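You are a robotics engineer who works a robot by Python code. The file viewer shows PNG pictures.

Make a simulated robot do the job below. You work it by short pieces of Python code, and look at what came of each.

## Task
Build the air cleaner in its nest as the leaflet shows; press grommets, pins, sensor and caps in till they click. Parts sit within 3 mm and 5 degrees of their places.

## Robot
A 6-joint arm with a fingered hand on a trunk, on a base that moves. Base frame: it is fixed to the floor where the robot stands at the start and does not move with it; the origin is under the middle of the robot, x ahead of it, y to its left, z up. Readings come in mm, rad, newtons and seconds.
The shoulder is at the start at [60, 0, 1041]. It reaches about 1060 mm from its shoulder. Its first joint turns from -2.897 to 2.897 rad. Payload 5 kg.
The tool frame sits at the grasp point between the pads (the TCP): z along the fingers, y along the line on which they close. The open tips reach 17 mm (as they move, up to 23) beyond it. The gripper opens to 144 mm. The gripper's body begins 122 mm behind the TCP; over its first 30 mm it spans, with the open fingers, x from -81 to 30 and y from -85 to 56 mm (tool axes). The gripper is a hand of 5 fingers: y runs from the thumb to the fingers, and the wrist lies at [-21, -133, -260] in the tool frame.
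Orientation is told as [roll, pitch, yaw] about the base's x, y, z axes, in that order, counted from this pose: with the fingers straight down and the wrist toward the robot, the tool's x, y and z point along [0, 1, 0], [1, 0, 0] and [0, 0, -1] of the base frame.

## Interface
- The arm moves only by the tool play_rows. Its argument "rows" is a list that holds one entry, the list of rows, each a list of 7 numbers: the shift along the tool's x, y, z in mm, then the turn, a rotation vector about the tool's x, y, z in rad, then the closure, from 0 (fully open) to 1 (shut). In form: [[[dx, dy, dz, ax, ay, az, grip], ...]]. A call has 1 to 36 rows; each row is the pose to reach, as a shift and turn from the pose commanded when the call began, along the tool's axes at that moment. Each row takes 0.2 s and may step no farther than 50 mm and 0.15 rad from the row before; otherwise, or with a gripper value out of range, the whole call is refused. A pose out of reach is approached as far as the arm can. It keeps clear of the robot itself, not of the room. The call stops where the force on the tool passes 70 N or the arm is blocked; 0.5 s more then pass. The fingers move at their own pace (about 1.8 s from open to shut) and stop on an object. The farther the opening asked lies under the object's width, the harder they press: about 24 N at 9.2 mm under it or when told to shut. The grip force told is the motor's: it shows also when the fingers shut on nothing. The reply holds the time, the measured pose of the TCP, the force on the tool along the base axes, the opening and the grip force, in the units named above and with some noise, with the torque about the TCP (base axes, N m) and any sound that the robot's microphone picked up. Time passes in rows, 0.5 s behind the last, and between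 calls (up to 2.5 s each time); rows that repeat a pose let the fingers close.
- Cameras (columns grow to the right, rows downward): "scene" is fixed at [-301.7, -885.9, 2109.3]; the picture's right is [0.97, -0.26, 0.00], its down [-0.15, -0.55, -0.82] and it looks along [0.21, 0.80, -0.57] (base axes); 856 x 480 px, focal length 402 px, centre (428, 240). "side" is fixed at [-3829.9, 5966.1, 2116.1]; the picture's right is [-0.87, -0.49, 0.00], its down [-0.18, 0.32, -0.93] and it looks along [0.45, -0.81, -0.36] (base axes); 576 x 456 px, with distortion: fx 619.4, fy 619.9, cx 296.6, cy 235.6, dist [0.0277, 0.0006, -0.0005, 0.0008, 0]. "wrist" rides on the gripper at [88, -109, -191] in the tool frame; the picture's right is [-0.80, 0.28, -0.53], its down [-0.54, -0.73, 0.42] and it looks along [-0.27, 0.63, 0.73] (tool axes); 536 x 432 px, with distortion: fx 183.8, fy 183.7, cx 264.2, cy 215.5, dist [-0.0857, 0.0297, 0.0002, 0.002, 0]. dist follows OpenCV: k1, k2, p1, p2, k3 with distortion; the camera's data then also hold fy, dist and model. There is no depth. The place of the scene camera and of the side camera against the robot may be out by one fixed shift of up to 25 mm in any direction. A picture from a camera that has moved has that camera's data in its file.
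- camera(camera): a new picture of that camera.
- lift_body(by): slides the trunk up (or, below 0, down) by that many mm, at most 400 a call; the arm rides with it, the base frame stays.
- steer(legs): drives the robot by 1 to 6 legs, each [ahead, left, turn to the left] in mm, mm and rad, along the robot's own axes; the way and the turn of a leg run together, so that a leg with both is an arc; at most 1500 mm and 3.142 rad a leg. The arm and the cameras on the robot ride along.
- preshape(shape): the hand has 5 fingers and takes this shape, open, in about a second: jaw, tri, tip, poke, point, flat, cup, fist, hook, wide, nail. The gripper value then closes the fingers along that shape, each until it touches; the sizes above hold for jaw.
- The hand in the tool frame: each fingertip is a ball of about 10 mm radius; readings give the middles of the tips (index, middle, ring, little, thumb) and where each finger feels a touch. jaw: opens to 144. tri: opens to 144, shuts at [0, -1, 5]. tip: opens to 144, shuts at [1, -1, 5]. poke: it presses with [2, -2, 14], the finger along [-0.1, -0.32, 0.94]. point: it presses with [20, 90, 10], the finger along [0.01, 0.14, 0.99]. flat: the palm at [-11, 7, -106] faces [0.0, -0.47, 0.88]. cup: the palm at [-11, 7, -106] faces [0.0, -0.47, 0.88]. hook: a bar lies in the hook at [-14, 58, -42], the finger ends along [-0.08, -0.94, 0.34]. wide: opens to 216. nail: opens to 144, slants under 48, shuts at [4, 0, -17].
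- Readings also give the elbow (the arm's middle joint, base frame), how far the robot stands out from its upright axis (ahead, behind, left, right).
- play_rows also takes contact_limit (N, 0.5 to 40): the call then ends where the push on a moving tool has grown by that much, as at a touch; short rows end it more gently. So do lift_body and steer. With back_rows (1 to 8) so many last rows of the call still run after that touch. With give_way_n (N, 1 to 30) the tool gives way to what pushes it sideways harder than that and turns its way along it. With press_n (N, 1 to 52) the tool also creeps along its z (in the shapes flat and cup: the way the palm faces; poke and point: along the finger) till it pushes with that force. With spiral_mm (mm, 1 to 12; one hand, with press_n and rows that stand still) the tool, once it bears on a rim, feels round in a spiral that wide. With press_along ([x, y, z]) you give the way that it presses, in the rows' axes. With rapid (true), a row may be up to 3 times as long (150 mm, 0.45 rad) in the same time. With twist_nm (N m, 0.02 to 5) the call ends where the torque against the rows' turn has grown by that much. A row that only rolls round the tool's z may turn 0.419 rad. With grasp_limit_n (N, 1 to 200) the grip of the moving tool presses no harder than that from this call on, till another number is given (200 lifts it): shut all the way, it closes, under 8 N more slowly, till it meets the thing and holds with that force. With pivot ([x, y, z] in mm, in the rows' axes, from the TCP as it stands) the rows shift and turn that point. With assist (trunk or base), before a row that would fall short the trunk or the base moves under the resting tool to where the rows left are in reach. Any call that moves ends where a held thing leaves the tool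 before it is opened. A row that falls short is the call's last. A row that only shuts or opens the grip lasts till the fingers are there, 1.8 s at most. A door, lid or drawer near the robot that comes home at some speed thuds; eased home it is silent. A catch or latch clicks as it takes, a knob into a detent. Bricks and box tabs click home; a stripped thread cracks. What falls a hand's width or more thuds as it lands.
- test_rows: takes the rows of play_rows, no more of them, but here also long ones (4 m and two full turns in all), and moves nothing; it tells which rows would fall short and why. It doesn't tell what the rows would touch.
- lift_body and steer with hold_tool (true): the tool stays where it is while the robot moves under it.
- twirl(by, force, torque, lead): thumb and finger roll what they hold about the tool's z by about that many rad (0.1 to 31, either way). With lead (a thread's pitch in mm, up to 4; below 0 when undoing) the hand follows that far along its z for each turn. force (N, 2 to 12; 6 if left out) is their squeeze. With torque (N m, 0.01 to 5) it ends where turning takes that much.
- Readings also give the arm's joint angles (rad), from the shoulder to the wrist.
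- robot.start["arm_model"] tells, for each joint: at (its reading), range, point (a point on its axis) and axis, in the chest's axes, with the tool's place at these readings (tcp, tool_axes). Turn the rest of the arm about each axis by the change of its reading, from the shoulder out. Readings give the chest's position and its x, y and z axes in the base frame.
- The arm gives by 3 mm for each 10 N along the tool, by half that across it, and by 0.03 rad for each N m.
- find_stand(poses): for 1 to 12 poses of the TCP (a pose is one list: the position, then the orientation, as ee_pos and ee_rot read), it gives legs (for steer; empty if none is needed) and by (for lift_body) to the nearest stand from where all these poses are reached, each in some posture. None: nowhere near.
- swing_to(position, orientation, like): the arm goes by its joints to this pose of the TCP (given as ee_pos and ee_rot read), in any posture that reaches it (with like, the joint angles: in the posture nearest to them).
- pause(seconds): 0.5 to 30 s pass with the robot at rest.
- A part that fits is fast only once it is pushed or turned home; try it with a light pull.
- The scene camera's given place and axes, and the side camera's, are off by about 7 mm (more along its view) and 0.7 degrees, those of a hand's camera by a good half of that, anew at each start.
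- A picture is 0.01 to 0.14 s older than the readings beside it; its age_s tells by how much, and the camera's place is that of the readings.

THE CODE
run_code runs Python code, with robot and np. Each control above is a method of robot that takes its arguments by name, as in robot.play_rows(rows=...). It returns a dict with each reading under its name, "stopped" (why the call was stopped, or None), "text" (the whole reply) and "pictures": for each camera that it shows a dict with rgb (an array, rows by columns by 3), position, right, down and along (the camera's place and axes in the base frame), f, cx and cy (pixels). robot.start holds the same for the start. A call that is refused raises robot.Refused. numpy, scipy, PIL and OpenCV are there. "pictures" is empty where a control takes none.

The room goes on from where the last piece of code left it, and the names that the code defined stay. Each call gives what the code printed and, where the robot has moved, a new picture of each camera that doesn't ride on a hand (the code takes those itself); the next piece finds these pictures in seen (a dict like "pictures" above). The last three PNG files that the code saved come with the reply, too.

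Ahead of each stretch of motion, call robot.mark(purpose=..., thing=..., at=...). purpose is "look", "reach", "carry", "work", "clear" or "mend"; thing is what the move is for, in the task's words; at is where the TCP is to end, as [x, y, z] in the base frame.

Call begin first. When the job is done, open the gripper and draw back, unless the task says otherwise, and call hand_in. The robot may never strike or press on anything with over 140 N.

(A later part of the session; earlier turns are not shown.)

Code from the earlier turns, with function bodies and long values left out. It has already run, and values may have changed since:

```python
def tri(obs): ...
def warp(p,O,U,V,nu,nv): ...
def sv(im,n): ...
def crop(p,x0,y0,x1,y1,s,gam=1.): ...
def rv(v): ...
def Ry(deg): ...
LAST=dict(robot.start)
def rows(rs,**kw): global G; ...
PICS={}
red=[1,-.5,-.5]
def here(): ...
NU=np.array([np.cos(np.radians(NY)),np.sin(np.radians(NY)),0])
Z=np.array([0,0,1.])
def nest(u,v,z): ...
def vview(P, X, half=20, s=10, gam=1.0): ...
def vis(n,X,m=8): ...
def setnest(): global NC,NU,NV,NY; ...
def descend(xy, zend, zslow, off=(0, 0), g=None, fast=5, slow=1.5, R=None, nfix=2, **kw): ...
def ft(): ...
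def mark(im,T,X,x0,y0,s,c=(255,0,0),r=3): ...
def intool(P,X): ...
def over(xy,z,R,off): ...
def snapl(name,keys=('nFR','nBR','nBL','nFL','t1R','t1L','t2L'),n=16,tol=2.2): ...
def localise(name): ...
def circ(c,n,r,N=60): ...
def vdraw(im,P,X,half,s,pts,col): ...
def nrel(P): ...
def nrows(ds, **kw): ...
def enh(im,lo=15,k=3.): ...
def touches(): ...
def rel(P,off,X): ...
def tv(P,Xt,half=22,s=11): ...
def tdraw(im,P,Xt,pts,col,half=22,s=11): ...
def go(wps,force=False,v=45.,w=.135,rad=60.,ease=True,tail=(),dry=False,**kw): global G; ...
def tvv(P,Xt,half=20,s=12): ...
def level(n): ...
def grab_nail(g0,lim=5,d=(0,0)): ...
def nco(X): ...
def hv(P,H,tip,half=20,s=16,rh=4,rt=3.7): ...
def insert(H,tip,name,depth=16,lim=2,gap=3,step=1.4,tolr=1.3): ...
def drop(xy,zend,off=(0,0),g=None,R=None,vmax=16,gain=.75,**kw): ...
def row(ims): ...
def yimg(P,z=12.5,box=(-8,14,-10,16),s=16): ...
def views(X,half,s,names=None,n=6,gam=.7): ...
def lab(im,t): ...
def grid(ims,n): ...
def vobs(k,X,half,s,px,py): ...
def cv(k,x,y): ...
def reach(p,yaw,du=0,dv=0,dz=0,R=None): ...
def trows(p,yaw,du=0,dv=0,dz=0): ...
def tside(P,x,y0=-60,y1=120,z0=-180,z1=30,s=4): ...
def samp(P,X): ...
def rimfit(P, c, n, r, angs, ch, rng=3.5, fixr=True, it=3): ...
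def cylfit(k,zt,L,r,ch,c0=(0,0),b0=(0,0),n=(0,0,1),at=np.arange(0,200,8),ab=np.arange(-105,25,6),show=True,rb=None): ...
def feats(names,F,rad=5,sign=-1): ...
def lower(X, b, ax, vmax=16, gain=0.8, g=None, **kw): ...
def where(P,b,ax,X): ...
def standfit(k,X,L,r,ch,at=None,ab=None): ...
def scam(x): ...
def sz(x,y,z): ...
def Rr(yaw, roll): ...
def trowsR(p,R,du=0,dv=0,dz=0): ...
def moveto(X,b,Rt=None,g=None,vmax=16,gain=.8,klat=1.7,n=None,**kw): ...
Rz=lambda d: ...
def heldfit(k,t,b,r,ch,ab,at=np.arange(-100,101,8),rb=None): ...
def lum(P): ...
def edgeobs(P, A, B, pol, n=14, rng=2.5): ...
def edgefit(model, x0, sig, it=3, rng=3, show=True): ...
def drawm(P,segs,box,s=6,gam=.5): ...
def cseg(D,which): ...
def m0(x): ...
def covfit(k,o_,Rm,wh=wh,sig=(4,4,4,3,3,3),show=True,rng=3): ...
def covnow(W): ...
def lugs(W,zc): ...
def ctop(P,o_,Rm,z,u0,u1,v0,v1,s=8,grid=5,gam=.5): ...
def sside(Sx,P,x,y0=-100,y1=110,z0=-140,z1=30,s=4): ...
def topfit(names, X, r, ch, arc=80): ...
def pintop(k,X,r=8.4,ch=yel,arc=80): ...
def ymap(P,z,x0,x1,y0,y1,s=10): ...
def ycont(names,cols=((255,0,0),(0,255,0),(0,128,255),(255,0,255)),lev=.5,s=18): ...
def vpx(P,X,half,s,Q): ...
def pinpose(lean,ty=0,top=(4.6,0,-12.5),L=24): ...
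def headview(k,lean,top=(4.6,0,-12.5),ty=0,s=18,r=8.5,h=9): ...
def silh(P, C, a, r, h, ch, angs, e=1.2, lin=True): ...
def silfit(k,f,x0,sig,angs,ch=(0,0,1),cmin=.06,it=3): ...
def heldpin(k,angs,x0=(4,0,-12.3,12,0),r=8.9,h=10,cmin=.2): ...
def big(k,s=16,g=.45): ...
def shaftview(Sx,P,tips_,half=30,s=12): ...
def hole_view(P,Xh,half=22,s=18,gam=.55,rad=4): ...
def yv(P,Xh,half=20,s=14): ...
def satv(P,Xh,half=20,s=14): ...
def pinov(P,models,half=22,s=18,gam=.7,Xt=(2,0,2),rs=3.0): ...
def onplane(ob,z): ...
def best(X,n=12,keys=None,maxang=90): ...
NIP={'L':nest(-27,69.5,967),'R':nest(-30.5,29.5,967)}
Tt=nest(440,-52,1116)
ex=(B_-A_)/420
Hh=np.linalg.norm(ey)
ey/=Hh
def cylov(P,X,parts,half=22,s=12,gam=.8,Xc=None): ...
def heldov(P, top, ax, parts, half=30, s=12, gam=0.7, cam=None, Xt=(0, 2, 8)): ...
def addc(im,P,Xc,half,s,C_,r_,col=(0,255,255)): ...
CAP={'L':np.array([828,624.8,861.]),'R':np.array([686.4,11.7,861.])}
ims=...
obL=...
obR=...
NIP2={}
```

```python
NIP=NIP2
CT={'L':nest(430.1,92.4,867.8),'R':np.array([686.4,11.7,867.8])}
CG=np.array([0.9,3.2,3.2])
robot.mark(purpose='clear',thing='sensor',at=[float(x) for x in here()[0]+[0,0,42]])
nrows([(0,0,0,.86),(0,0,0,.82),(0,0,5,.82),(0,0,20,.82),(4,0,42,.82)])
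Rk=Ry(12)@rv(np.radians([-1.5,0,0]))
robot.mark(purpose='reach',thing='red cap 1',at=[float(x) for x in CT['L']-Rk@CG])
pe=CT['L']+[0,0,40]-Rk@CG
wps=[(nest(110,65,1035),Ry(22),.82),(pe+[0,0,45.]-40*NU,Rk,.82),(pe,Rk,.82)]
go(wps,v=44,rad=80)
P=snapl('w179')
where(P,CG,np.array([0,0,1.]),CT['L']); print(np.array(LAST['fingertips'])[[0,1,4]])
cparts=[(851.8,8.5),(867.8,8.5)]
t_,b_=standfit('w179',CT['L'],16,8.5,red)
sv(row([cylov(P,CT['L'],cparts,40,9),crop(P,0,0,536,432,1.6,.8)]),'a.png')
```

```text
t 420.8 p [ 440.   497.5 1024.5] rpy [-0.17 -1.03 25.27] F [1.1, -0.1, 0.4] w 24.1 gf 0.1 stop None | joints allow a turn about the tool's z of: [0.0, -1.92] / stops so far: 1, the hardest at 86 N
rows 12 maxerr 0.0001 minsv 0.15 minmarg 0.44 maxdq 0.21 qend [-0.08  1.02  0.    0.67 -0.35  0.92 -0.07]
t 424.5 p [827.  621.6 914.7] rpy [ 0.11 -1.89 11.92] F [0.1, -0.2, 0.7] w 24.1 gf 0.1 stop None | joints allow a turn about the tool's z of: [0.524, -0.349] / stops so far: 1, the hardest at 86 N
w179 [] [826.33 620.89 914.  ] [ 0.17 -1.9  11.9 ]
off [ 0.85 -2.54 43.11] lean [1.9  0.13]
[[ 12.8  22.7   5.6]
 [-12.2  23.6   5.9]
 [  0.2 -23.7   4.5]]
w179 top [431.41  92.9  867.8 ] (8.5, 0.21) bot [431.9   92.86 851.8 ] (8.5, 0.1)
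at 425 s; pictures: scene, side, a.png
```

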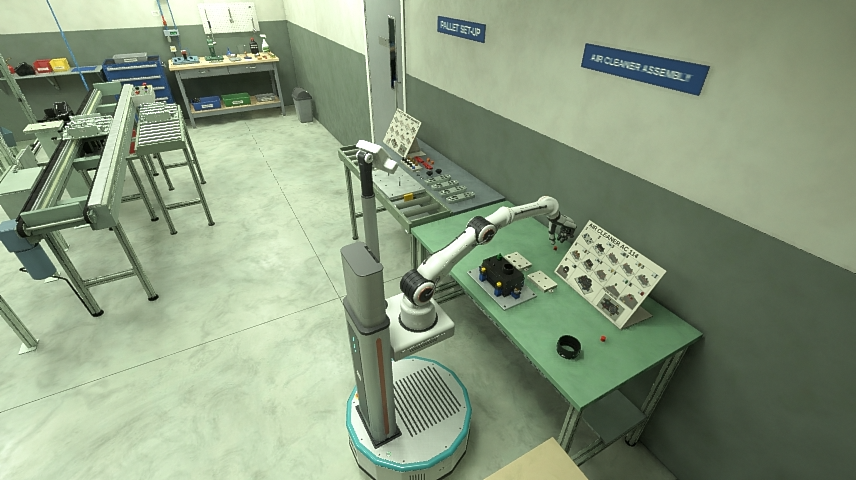

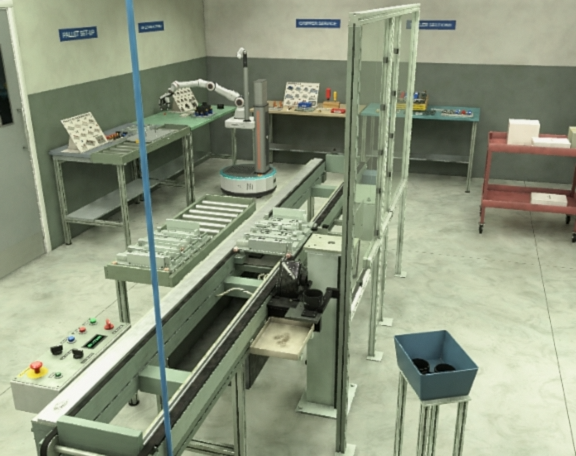

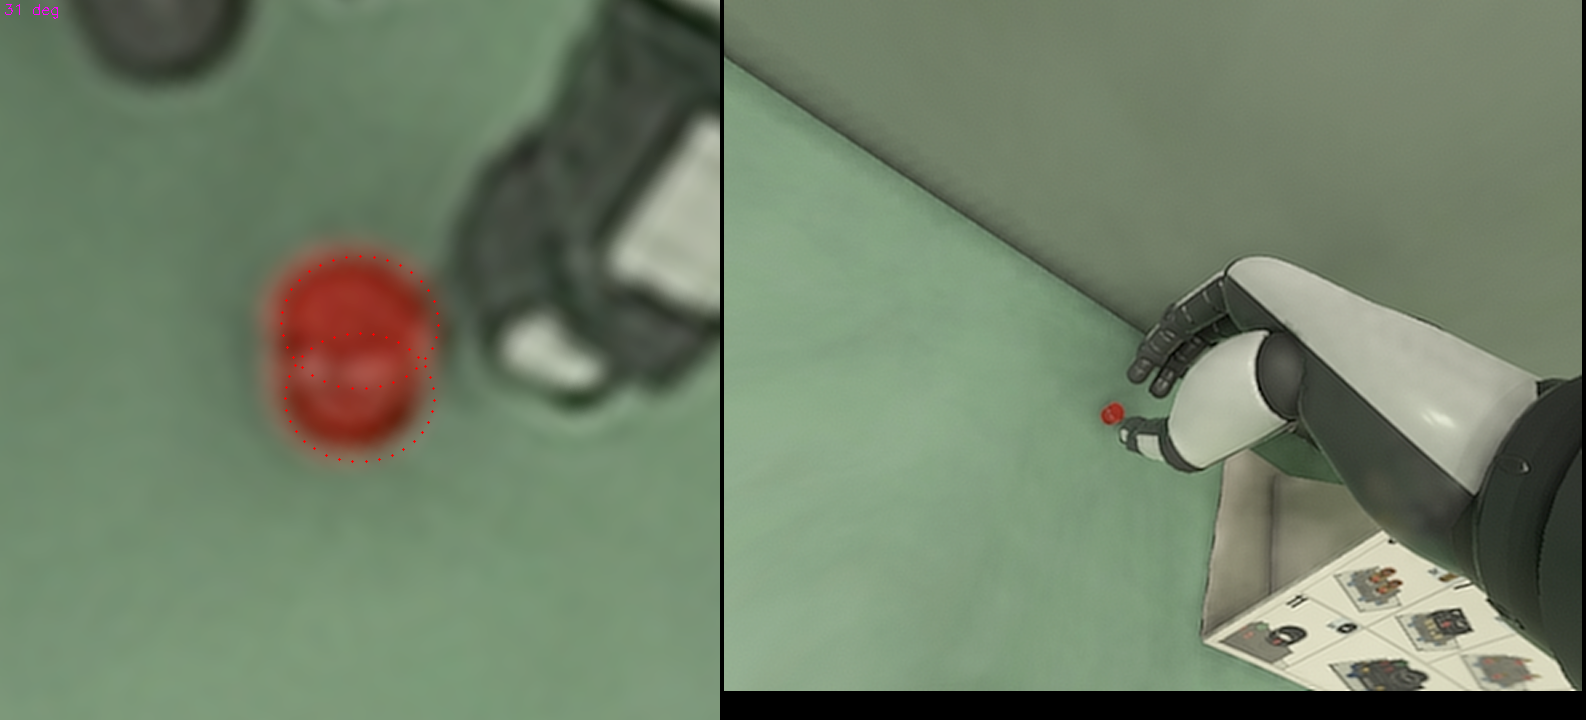

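```python
CT['L']=nest(431.6,92.9,867.8)
moveto(CT['L']+[0,0,.5],CG,Rk,vmax=10,klat=2.0,contact_limit=3)
P=snapl('w180')
t_,b_=standfit('w180',CT['L'],16,8.5,red,ab=np.arange(-70,11,6))
where(P,CG,np.array([0,0,1.]),(t_+b_)/2+[0,0,8]); print(touches(), intool(P,t_))
sv(row([cylov(P,t_,cparts,35,10),warp(PICS['w179'],Tt+ex*-5+ey*Hh*.62,ex/5,ey/5,900,650)]),'a.png')
```

```text
corr [-0.04  2.51] turn [ 0.4  -0.16 -0.1 ] rows 7
t 426.8 p [827.8 623.7 870.8] rpy [-0.29 -1.49 11.86] F [0.6, -0.6, -0.2] w 24.1 gf 0.1 stop None | joints allow a turn about the tool's z of: [0.524, -0.524] / stops so far: 1, the hardest at 86 N
w180 [] [826.71 623.61 871.03] [-0.26 -1.48 11.88]
w180 top [431.39  92.3  867.8 ] (8.5, 0.29) bot [431.32  92.46 851.8 ] (8.5, 0.1)
off [0.55 0.02 0.11] lean [ 1.48 -0.29]
[None, None, None, None, None] [0.79 2.69 3.29]
at 427 s; pictures: scene, side, a.png
```

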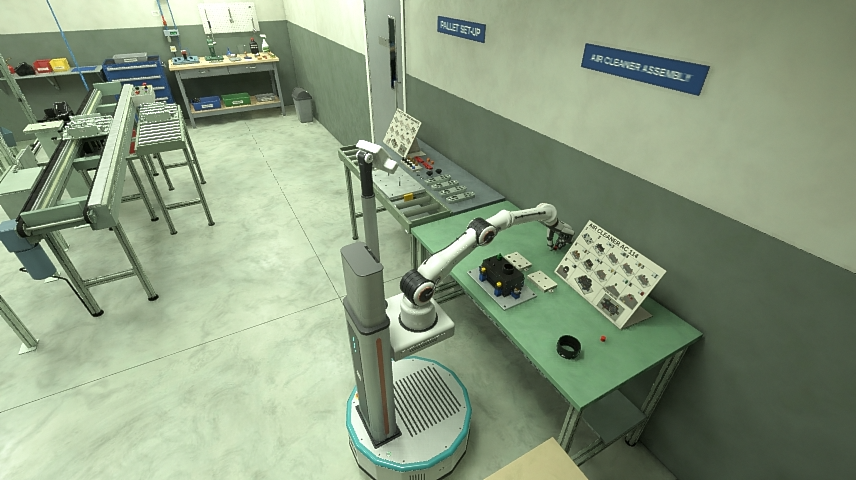

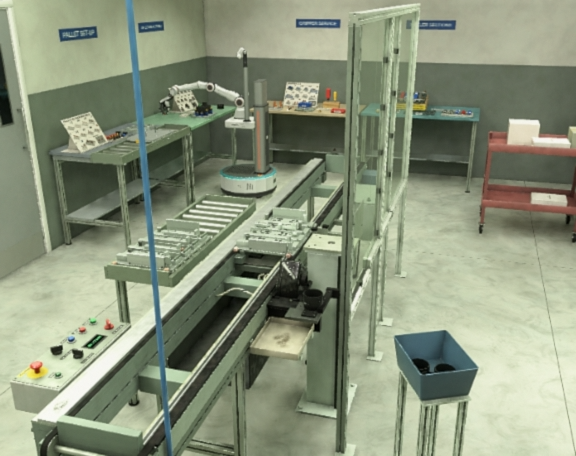

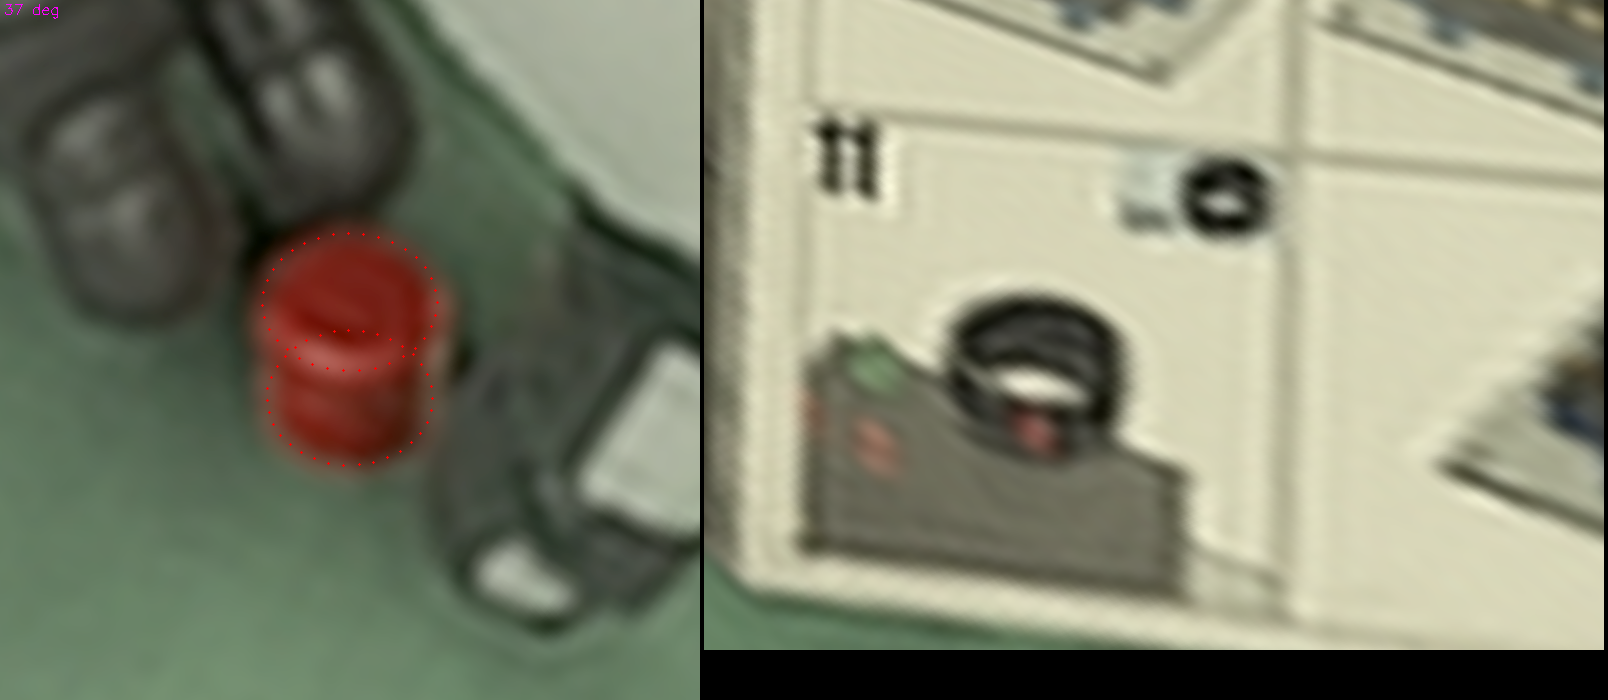

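```python
d=[0,-.3,.5]
rows([[*d,0,0,0,.86],[*d,0,0,0,1]],grasp_limit_n=10)
print(touches(),np.array(LAST['fingertips'])[[0,1,4]])
P=snapl('w181')
CPt=[(0,8.5),(16,8.5)]
ct=intool(P,t_); ca=P['R'].T@-Z
sv(row([heldov(P,ct,ca,CPt,26,14),vview(P,P['tcp']+P['R']@np.array([0,2,8.]),26,14,.7)]),'a.png')
```

```text
t 428.5 p [825.9 622.2 870.8] rpy [-0.29 -1.43 11.92] F [-0.1, 0.8, -0.2] w 9.2 gf 7.3 stop None | touch: [[7.0, 9.3, 4.9], [-6.1, 7.9, 4.8], -, -, [-0.6, -5.6, 5.4]] / joints allow a turn about the tool's z of: [0.524, -0.524] / stops so far: 1, the hardest at 86 N
[[7.0, 9.3, 4.9], [-6.1, 7.9, 4.8], None, None, [-0.6, -5.6, 5.4]] [[ 11.8  14.2   5.5]
 [-13.3  12.9   4.9]
 [ -0.2 -14.9   4.3]]
w181 [] [825.97 622.78 870.39] [-0.3  -1.48 11.94]
at 429 s; pictures: scene, side, a.png
```

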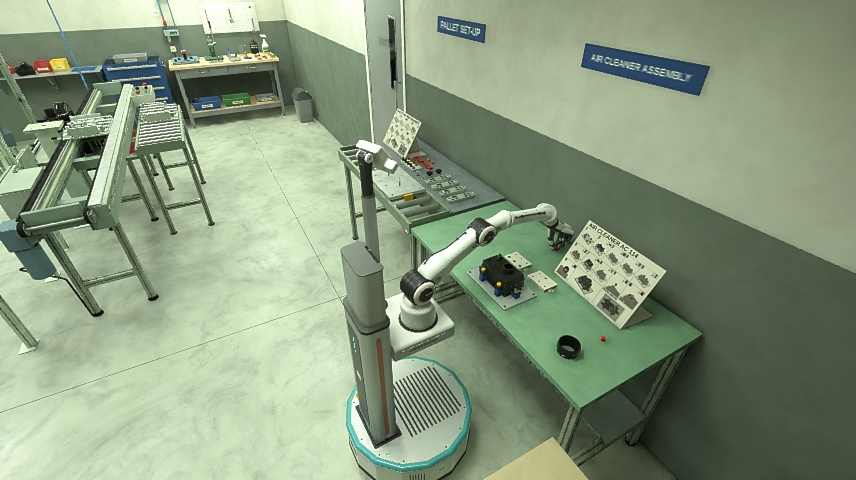

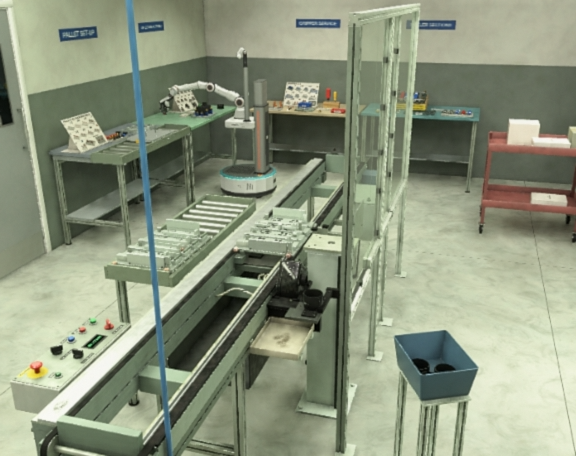

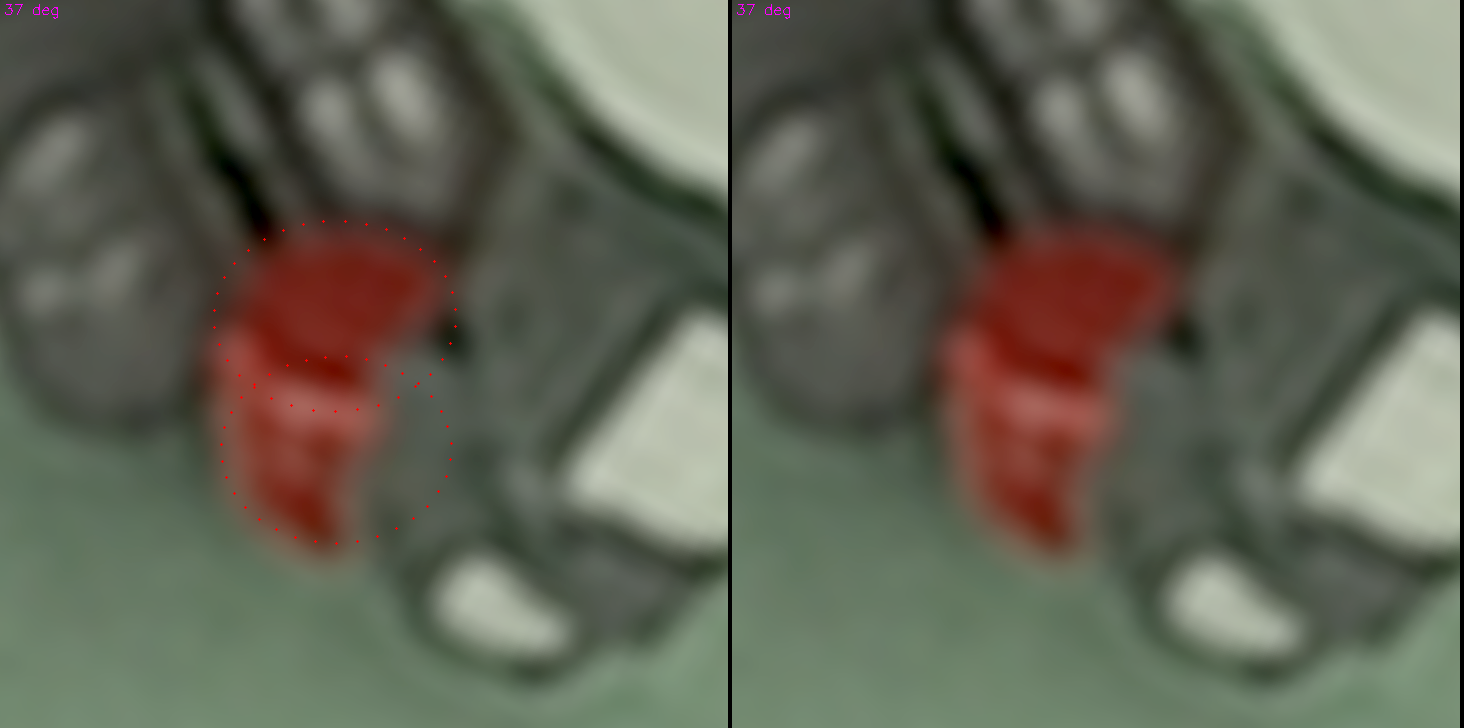

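```python
Rn=Ry(-3)@rv(np.radians([-1.5,0,0]))
cb=ct+16*ca
robot.mark(purpose='carry',thing='red cap 1',at=[float(x) for x in NIP['L']-Rn@cb-[0,0,10]])
pe=NIP['L']+[0,0,34]-Rn@cb
pa,Ra=here()
wps=[(pa+[0,0,50.],Ra,1.),(nest(200,82,1040),Ry(5)@rv(np.radians([-1.5,0,0])),1.),(pe+[0,0,10.]+30*NU,Rn,1.),(pe,Rn,1.)]
go(wps,v=40,rad=60)
P=snapl('w182',n=30); print(touches())
where(P,cb,ca,NIP['L'])
Xc=P['tcp']+P['R']@np.array([0,2,25.])
im=heldov(P,ct,ca,CPt,36,11,Xt=(0,2,25)); addc(im,P,Xc,36,11,NIP['L'],4); addc(im,P,Xc,36,11,NIP['L']-[0,0,10],4)
sv(row([im,vview(P,Xc,36,11,.6)]),'a.png')
```

```text
rows 15 maxerr 0.0001 minsv 0.17 minmarg 0.24 maxdq 0.20 qend [-0.3  -0.45  0.    2.32 -0.77  0.89  0.66]
t 432.2 p [ 383.4  500.1 1022.5] rpy [ 0.23 -1.66 -3.04] F [-0.5, -0.1, -0.5] w 8.2 gf 9.8 stop None | touch: [[7.7, 9.5, 4.5], [-7.2, 7.8, 4.9], -, -, [0.1, -5.9, 3.8]] / joints allow a turn about the tool's z of: [3.491, -0.349] / stops so far: 1, the hardest at 86 N
w182 ['nFR', 'nBL', 'nFL', 't1L', 't2L'] [ 381.77  500.62 1023.05] [ 0.23 -1.62 -2.98]
[[7.7, 9.5, 4.5], [-7.2, 7.8, 4.9], None, None, [0.1, -5.9, 3.8]]
off [-1.83  0.43 37.27] lean [0.28 0.48]
at 432 s; pictures: scene, side, a.png
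```

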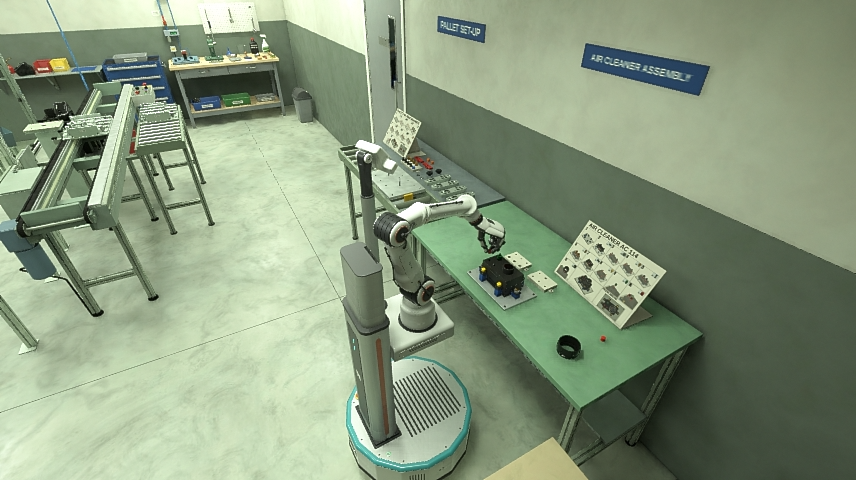

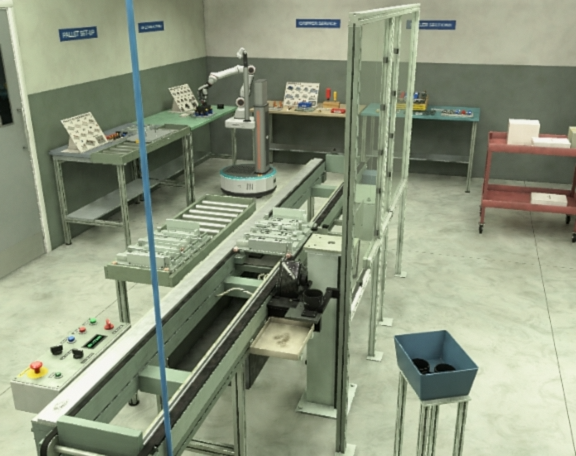

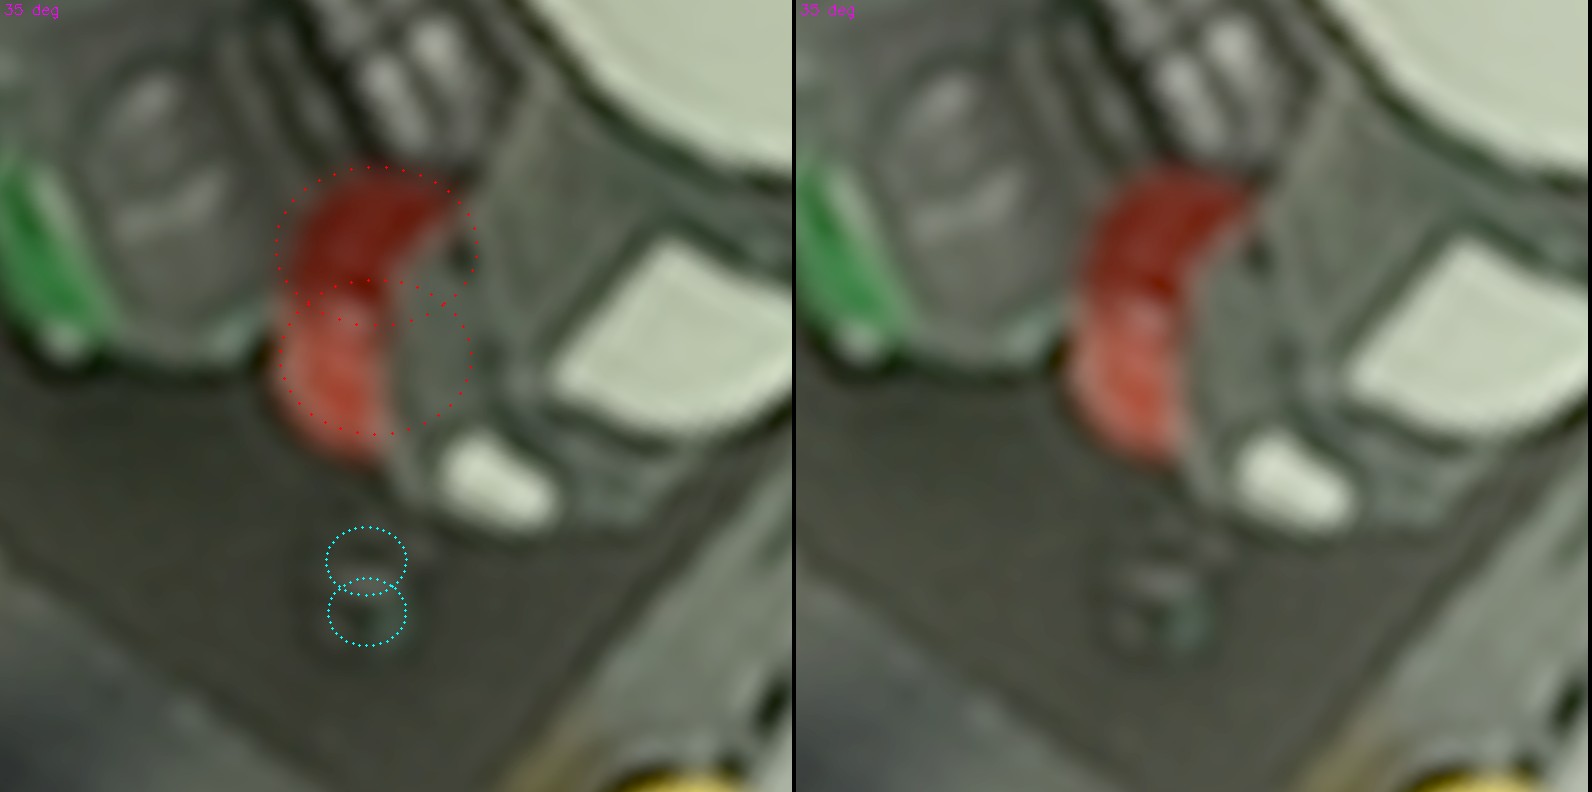

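```python
print(ct,cb)
for k in ('w180','w181','w182'):
    try: t2,b2,a2=heldfit(k,ct+[0,0,.4],cb+[0,0,.4],8.5,red,np.arange(-80,1,8),at=np.arange(-20,101,8)); print('   ',np.degrees(a2[:2]))
    except Exception as e: print(e)
print(intool(PICS['w180'],t_),intool(PICS['w180'],b_))
ims=[heldov(PICS[k],ct,ca,CPt,20,13) for k in ('w180','w181','w182')]
sv(row(ims),'a.png')
```

```text
[1.44 3.6  2.68] [ 1.52  3.18 18.68]
w180 top [431.35  92.44 868.03] 0.2 bot [431.22  92.6  852.03] 0.1 tool [0.93 2.64 3.06] [ 1.16  2.1  19.05]
    [ 0.83 -1.96]
w181 top [430.46  91.92 867.4 ] 0.39 bot [429.67  92.19 851.41] 0.25 tool [1.04 2.66 3.06] [ 1.38  1.45 19.02]
    [ 1.21 -4.34]
w182 top [ -29.72   70.4  1019.98] 0.38 bot [ -30.92   73.42 1004.15] 0.2 tool [-0.08  2.91  3.15] [ 2.43  0.48 18.93]
    [ 8.91 -8.62]
[0.79 2.69 3.29] [ 1.03  2.19 19.29]
at 432 s; pictures: a.png
```

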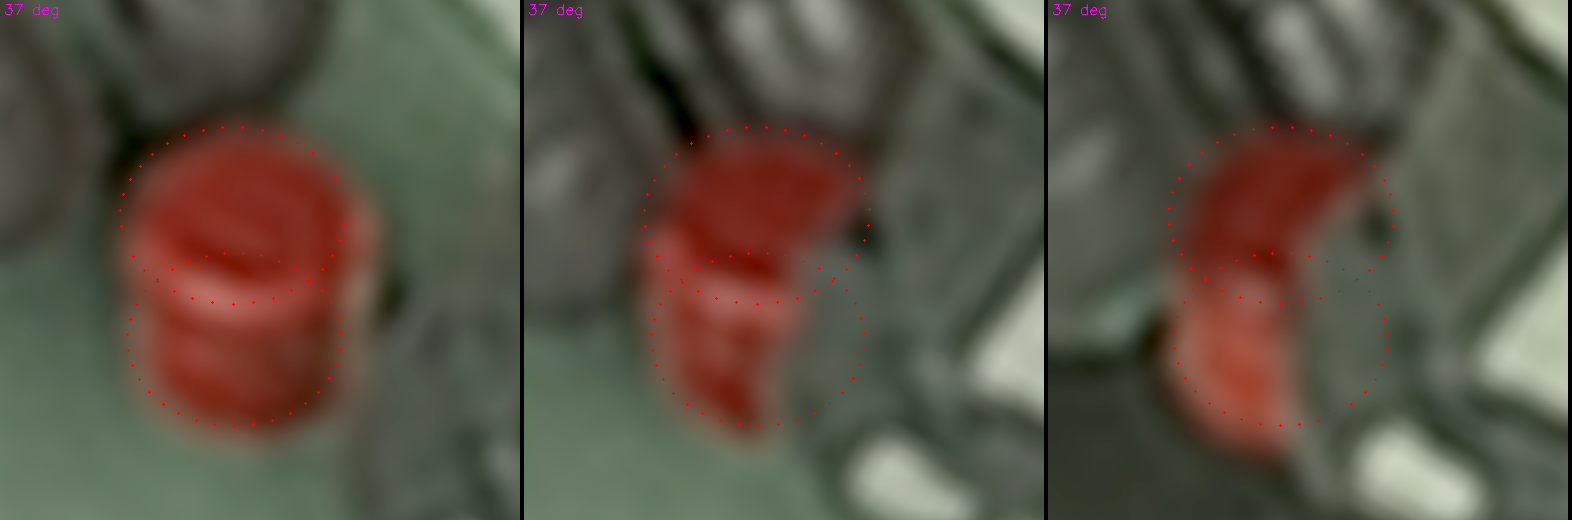

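```python
ct=np.array([.5,2.8,3.3]); cb=np.array([1.5,.8,19.2]); ca=(cb-ct)/np.linalg.norm(cb-ct)
moveto(NIP['L']+[0,0,4],cb,Ry(-3)@rv(np.radians([-2.5,0,0])),vmax=11)
P=snapl('w183',n=30); print(touches(),np.array(LAST['fingertips'])[[0,1,4]])
where(P,cb,ca,NIP['L'])
heldfit('w183',ct,cb,8.5,red,np.arange(-80,1,8),at=np.arange(-20,101,8))
Xc=P['tcp']+P['R']@np.array([0,2,18.])
im=heldov(P,ct,ca,CPt,30,13,Xt=(0,2,18)); addc(im,P,Xc,30,13,NIP['L'],4); addc(im,P,Xc,30,13,NIP['L']-[0,0,10],4)
sv(row([im,vview(P,Xc,30,13,.5)]),'a.png')
```

```text
corr [ 3.65 -0.1 ] turn [-0.88 -0.23  0.02] rows 5
t 434.4 p [387.2 500.2 990.1] rpy [-0.17 -2.29 -3.04] F [-1.0, -0.1, 0.5] w 7.9 gf 9.9 stop None | touch: [[7.1, 7.8, 4.5], [-7.1, 8.0, 4.7], -, -, [0.8, -5.9, 5.0]] / joints allow a turn about the tool's z of: [3.491, -0.175] / stops so far: 1, the hardest at 86 N
w183 ['nFR', 'nBL', 'nFL', 't1L', 't2L'] [386.57 501.51 989.4 ] [-0.11 -2.3  -2.99]
[[7.1, 7.8, 4.5], [-7.1, 8.0, 4.7], None, None, [0.8, -5.9, 5.0]] [[ 11.8  14.2   5.7]
 [-13.3  12.9   4.9]
 [ -0.8 -14.7   4.1]]
off [0.95 0.68 3.04] lean [-3.72  4.66]
w183 top [-24.1   68.81 985.87] 0.37 bot [-27.62  73.39 970.6 ] 0.22 tool [-1.19  3.94  3.68] [ 2.28 -1.32 18.75]
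at 434 s; pictures: scene, side, a.png
```

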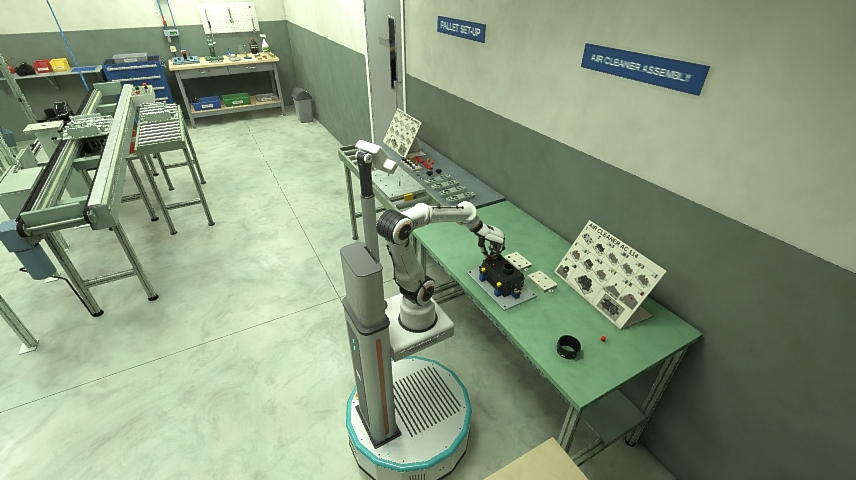

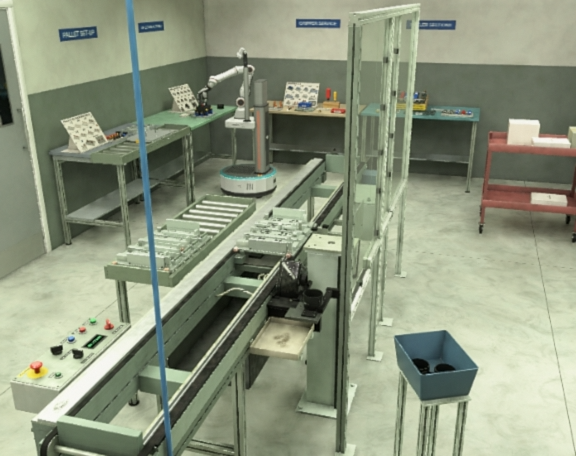

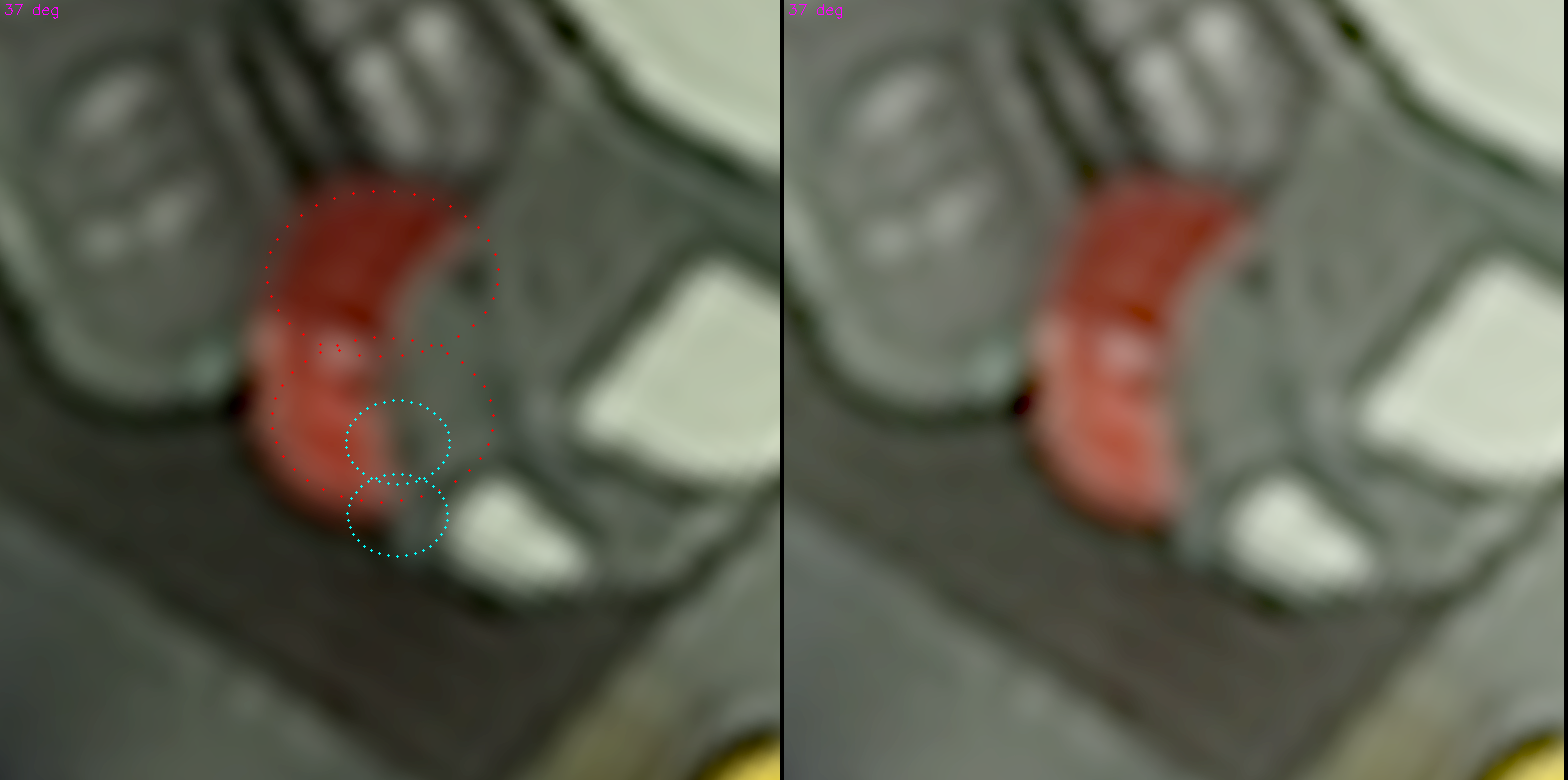

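```python
nrows([(-.5,-.6,-1,1)]+[(-.6,-.7,-d,1) for d in np.arange(2.5,9,1.5)]+[(-.9,-.5,-10,1),(-1.2,-.3,-11.5,1),(-1.4,-.2,-13,1)],contact_limit=4)
P=snapl('w184',n=30); print(touches(),np.array(LAST['fingertips'])[[0,1,4]],LAST['ft_torque'])
where(P,cb,ca,NIP['L'])
Xc=P['tcp']+P['R']@np.array([0,2,18.])
im=heldov(P,ct,ca,CPt,30,13,Xt=(0,2,18)); addc(im,P,Xc,30,13,NIP['L'],4); addc(im,P,Xc,30,13,NIP['L']-[0,0,10],8.5)
sv(row([im,vview(P,Xc,30,13,.5)]),'a.png')
```

```text
t 437.0 p [385.5 501.5 977.1] rpy [-0.06 -2.29 -3.04] F [0.6, -0.2, 1.5] w 10.3 gf 9.9 stop stopped in row 9: the force on the tool changed by as much as was asked; the commanded pose now lies on the row's line, as far along as the tool got | touch: [[6.6, 9.0, 4.9], [-6.9, 7.2, 5.2], -, -, [1.1, -6.3, 3.9]] / joints allow a turn about the tool's z of: [3.316, -0.175] / stops so far: 1, the hardest at 86 N / stopped in row 9: the force on the tool changed by as much as was asked; the commanded pose now lies on the row's line, as far along as the tool got
w184 ['nFR', 'nBL', 'nFL', 't1R', 't1L', 't2L'] [385.01 501.32 977.39] [-0.11 -2.32 -3.04]
[[6.6, 9.0, 4.9], [-6.9, 7.2, 5.2], None, None, [1.1, -6.3, 3.9]] [[ 12.1  14.1   5.2]
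 [-12.8  12.3   5.1]
 [  0.  -14.4   3.2]] [-0.04, -0.02, 0.01]
off [-0.6   0.84 -8.97] lean [-3.7   4.66]
at 437 s; pictures: scene, side, a.png
```

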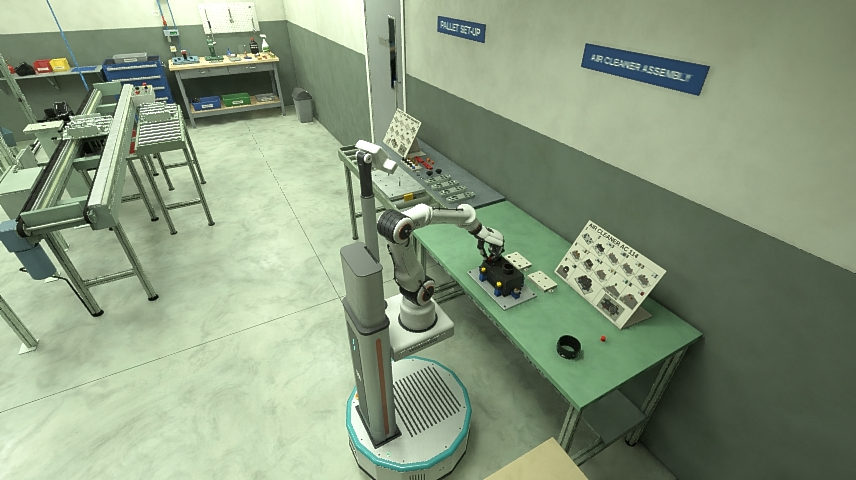

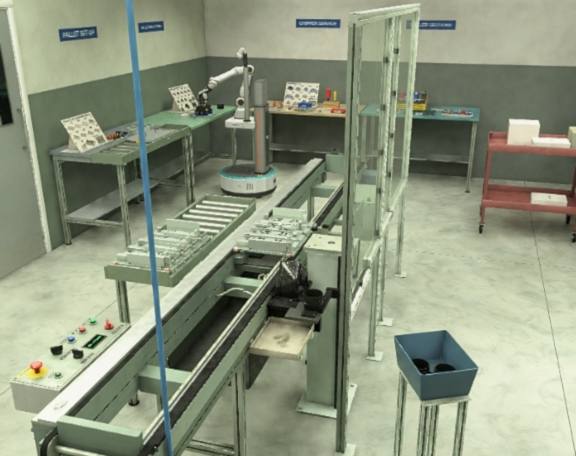

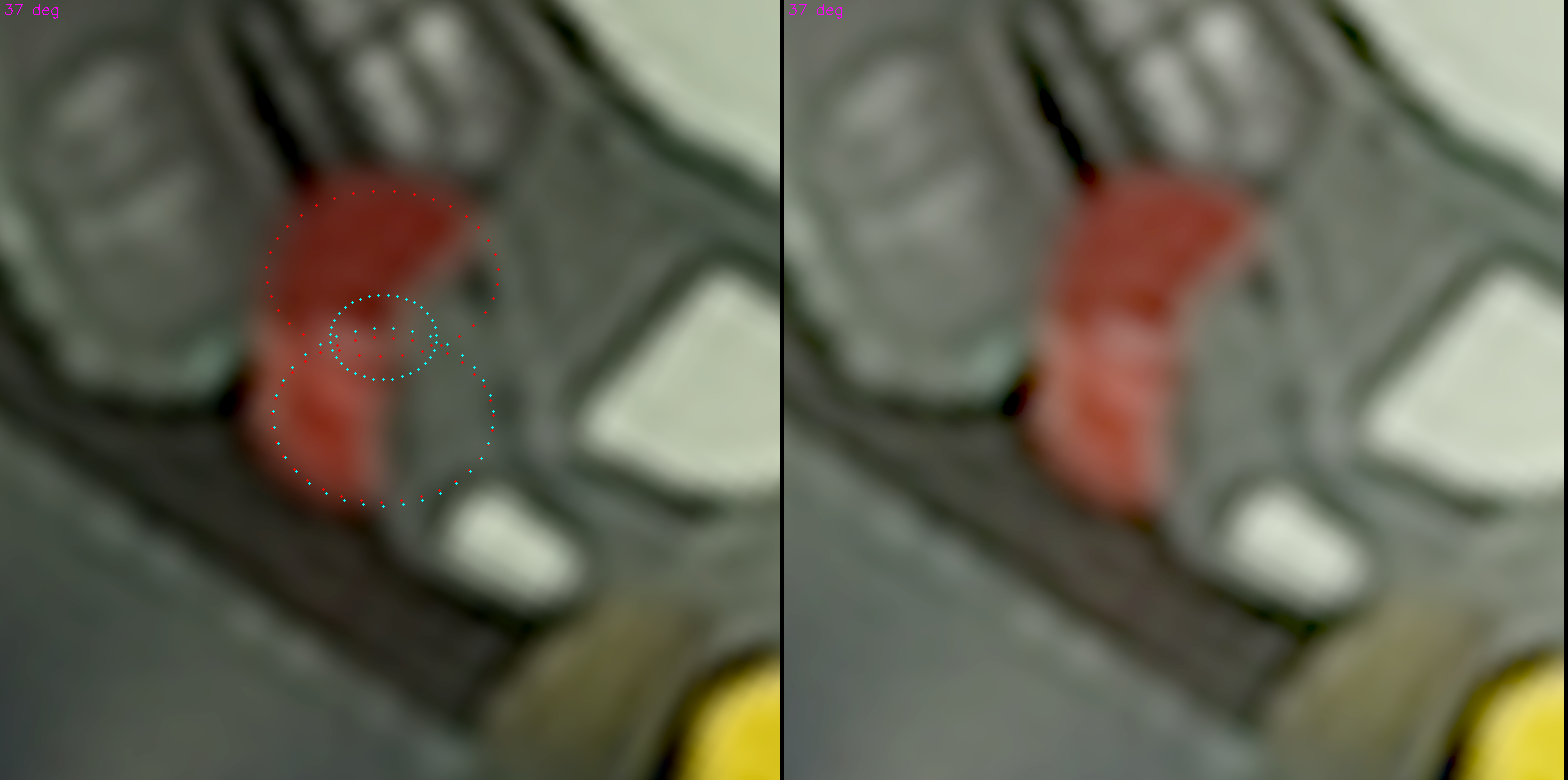

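```python
robot.mark(purpose='work',thing='red cap 1',at=[float(x) for x in here()[0]-[0,0,2]])
nrows([(0,0,-d,1) for d in np.arange(1,6.1,1)],contact_limit=13)
P=snapl('w185',n=30); print(touches(),np.array(LAST['fingertips'])[[0,1,4]],LAST['ft_torque'])
where(P,cb,ca,NIP['L'])
Xc=P['tcp']+P['R']@np.array([0,2,18.])
im=heldov(P,ct,ca,CPt,30,13,Xt=(0,2,18)); addc(im,P,Xc,30,13,NIP['L'],4); addc(im,P,Xc,30,13,NIP['L']-[0,0,10],8.5)
sv(row([im,vview(P,Xc,30,13,.5)]),'a.png')
```

```text
t 438.5 p [385.6 501.6 974.5] rpy [-0.11 -2.52 -2.86] F [-1.1, -0.7, 8.7] w 10.8 gf 10.1 stop None | touch: [[6.6, 7.5, 4.4], [-7.8, 6.8, 3.7], -, -, [0.7, -6.0, 4.3]] / joints allow a turn about the tool's z of: [3.316, -0.175] / stops so far: 1, the hardest at 86 N
w185 ['nFR', 'nBL', 'nFL', 't1R', 't1L', 't2L'] [386.01 501.08 974.85] [-0.05 -2.56 -2.92]
[[6.6, 7.5, 4.4], [-7.8, 6.8, 3.7], None, None, [0.7, -6.0, 4.3]] [[ 12.1  14.1   5.2]
 [-12.6  11.2   4.2]
 [  0.  -15.2   3.7]] [0.02, -0.03, 0.0]
off [  0.4    0.38 -11.5 ] lean [-3.46  4.64]
at 438 s; pictures: scene, side, a.png
```

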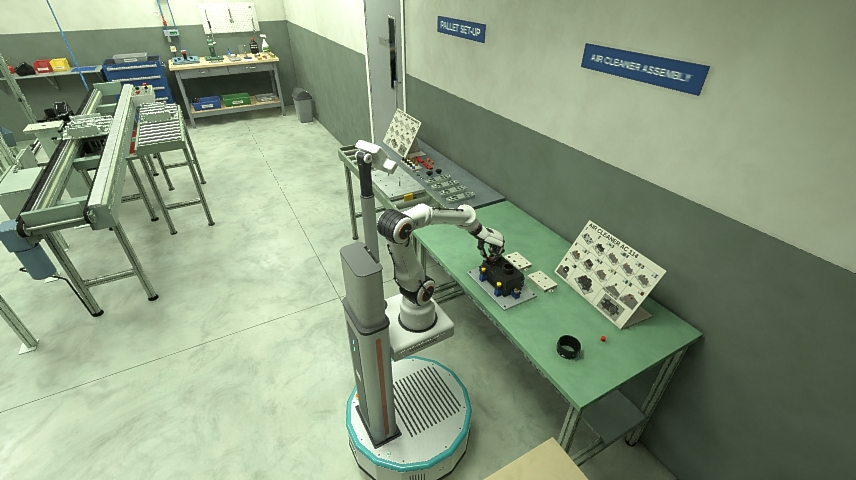

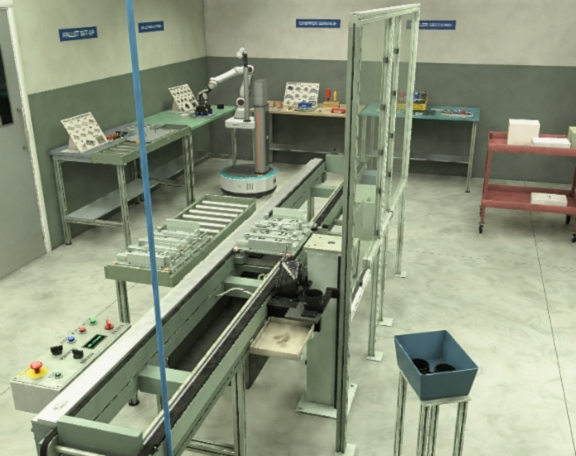

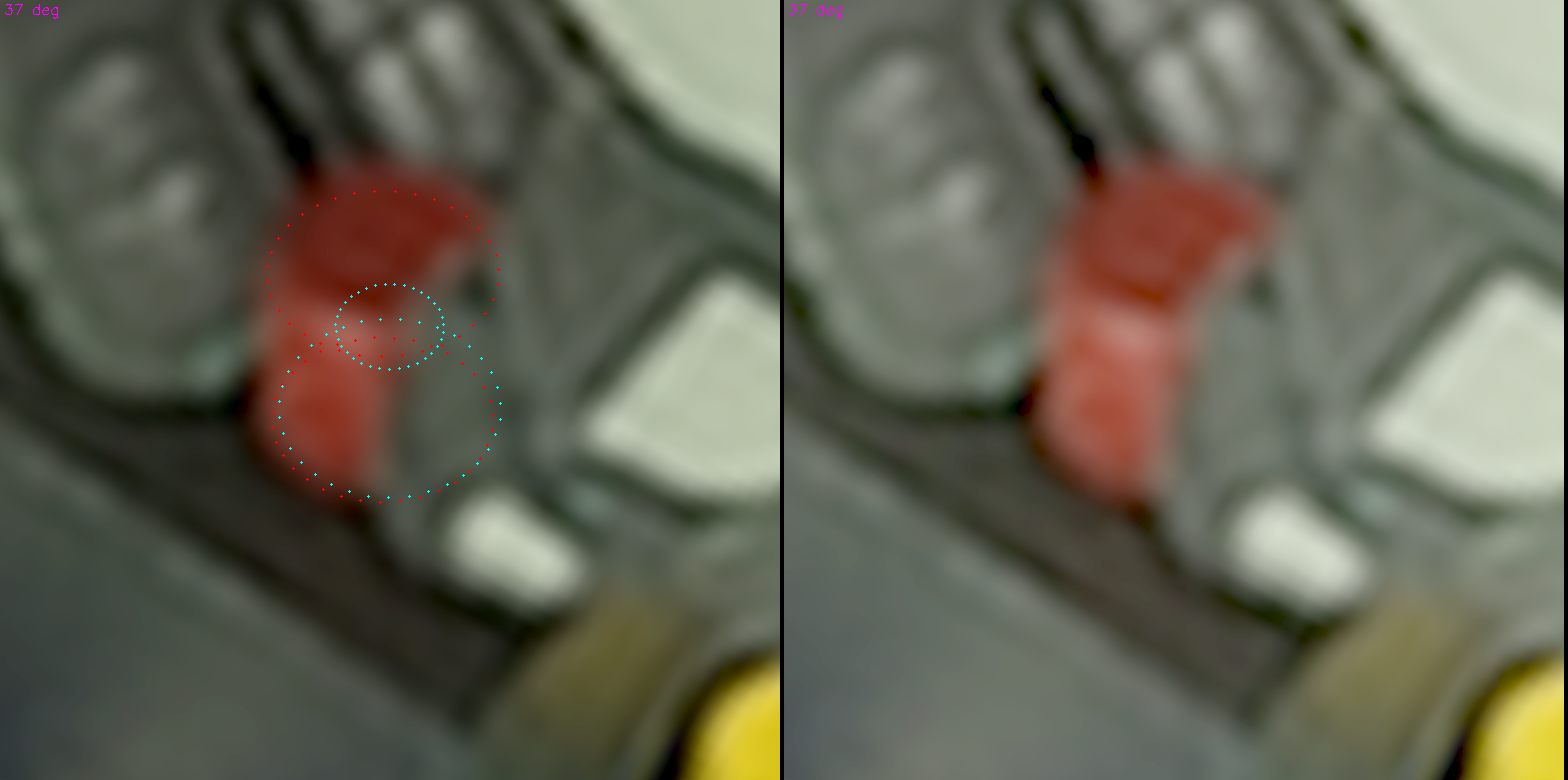

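```python
nrows([(0,0,0,1),(0,0,0,1)]+[(0,0,-d,1) for d in np.arange(1,4.1,1)],grasp_limit_n=22,contact_limit=11)
P=snapl('w186',n=30); print(touches(),np.array(LAST['fingertips'])[[0,1,4]],LAST['ft_torque'])
where(P,cb,ca,NIP['L'])
Xc=P['tcp']+P['R']@np.array([0,2,18.])
im=heldov(P,ct,ca,CPt,30,13,Xt=(0,2,18)); addc(im,P,Xc,30,13,NIP['L'],4); addc(im,P,Xc,30,13,NIP['L']-[0,0,10],8.5)
sv(row([im,vview(P,Xc,30,13,.5)]),'a.png')
```

```text
t 439.9 p [385.7 501.2 974.9] rpy [ 0.   -2.52 -2.86] F [-2.9, -2.7, 14.1] w 9.6 gf 22.0 stop None | touch: [[8.1, 7.5, 4.1], [-7.0, 6.4, 4.5], -, -, [1.8, -8.4, 6.5]] / joints allow a turn about the tool's z of: [3.316, -0.175] / stops so far: 1, the hardest at 86 N
w186 ['nFR', 'nBL', 'nFL', 't1R', 't1L', 't2L'] [385.77 501.07 974.42] [ 0.05 -2.53 -2.92]
[[8.1, 7.5, 4.1], [-7.0, 6.4, 4.5], None, None, [1.8, -8.4, 6.5]] [[ 13.1  13.5   4.6]
 [-11.7  11.3   4.1]
 [ -0.5 -13.1   3.1]] [0.05, 0.08, -0.01]
off [  0.15   0.46 -11.93] lean [-3.46  4.74]
at 440 s; pictures: scene, side, a.png
```

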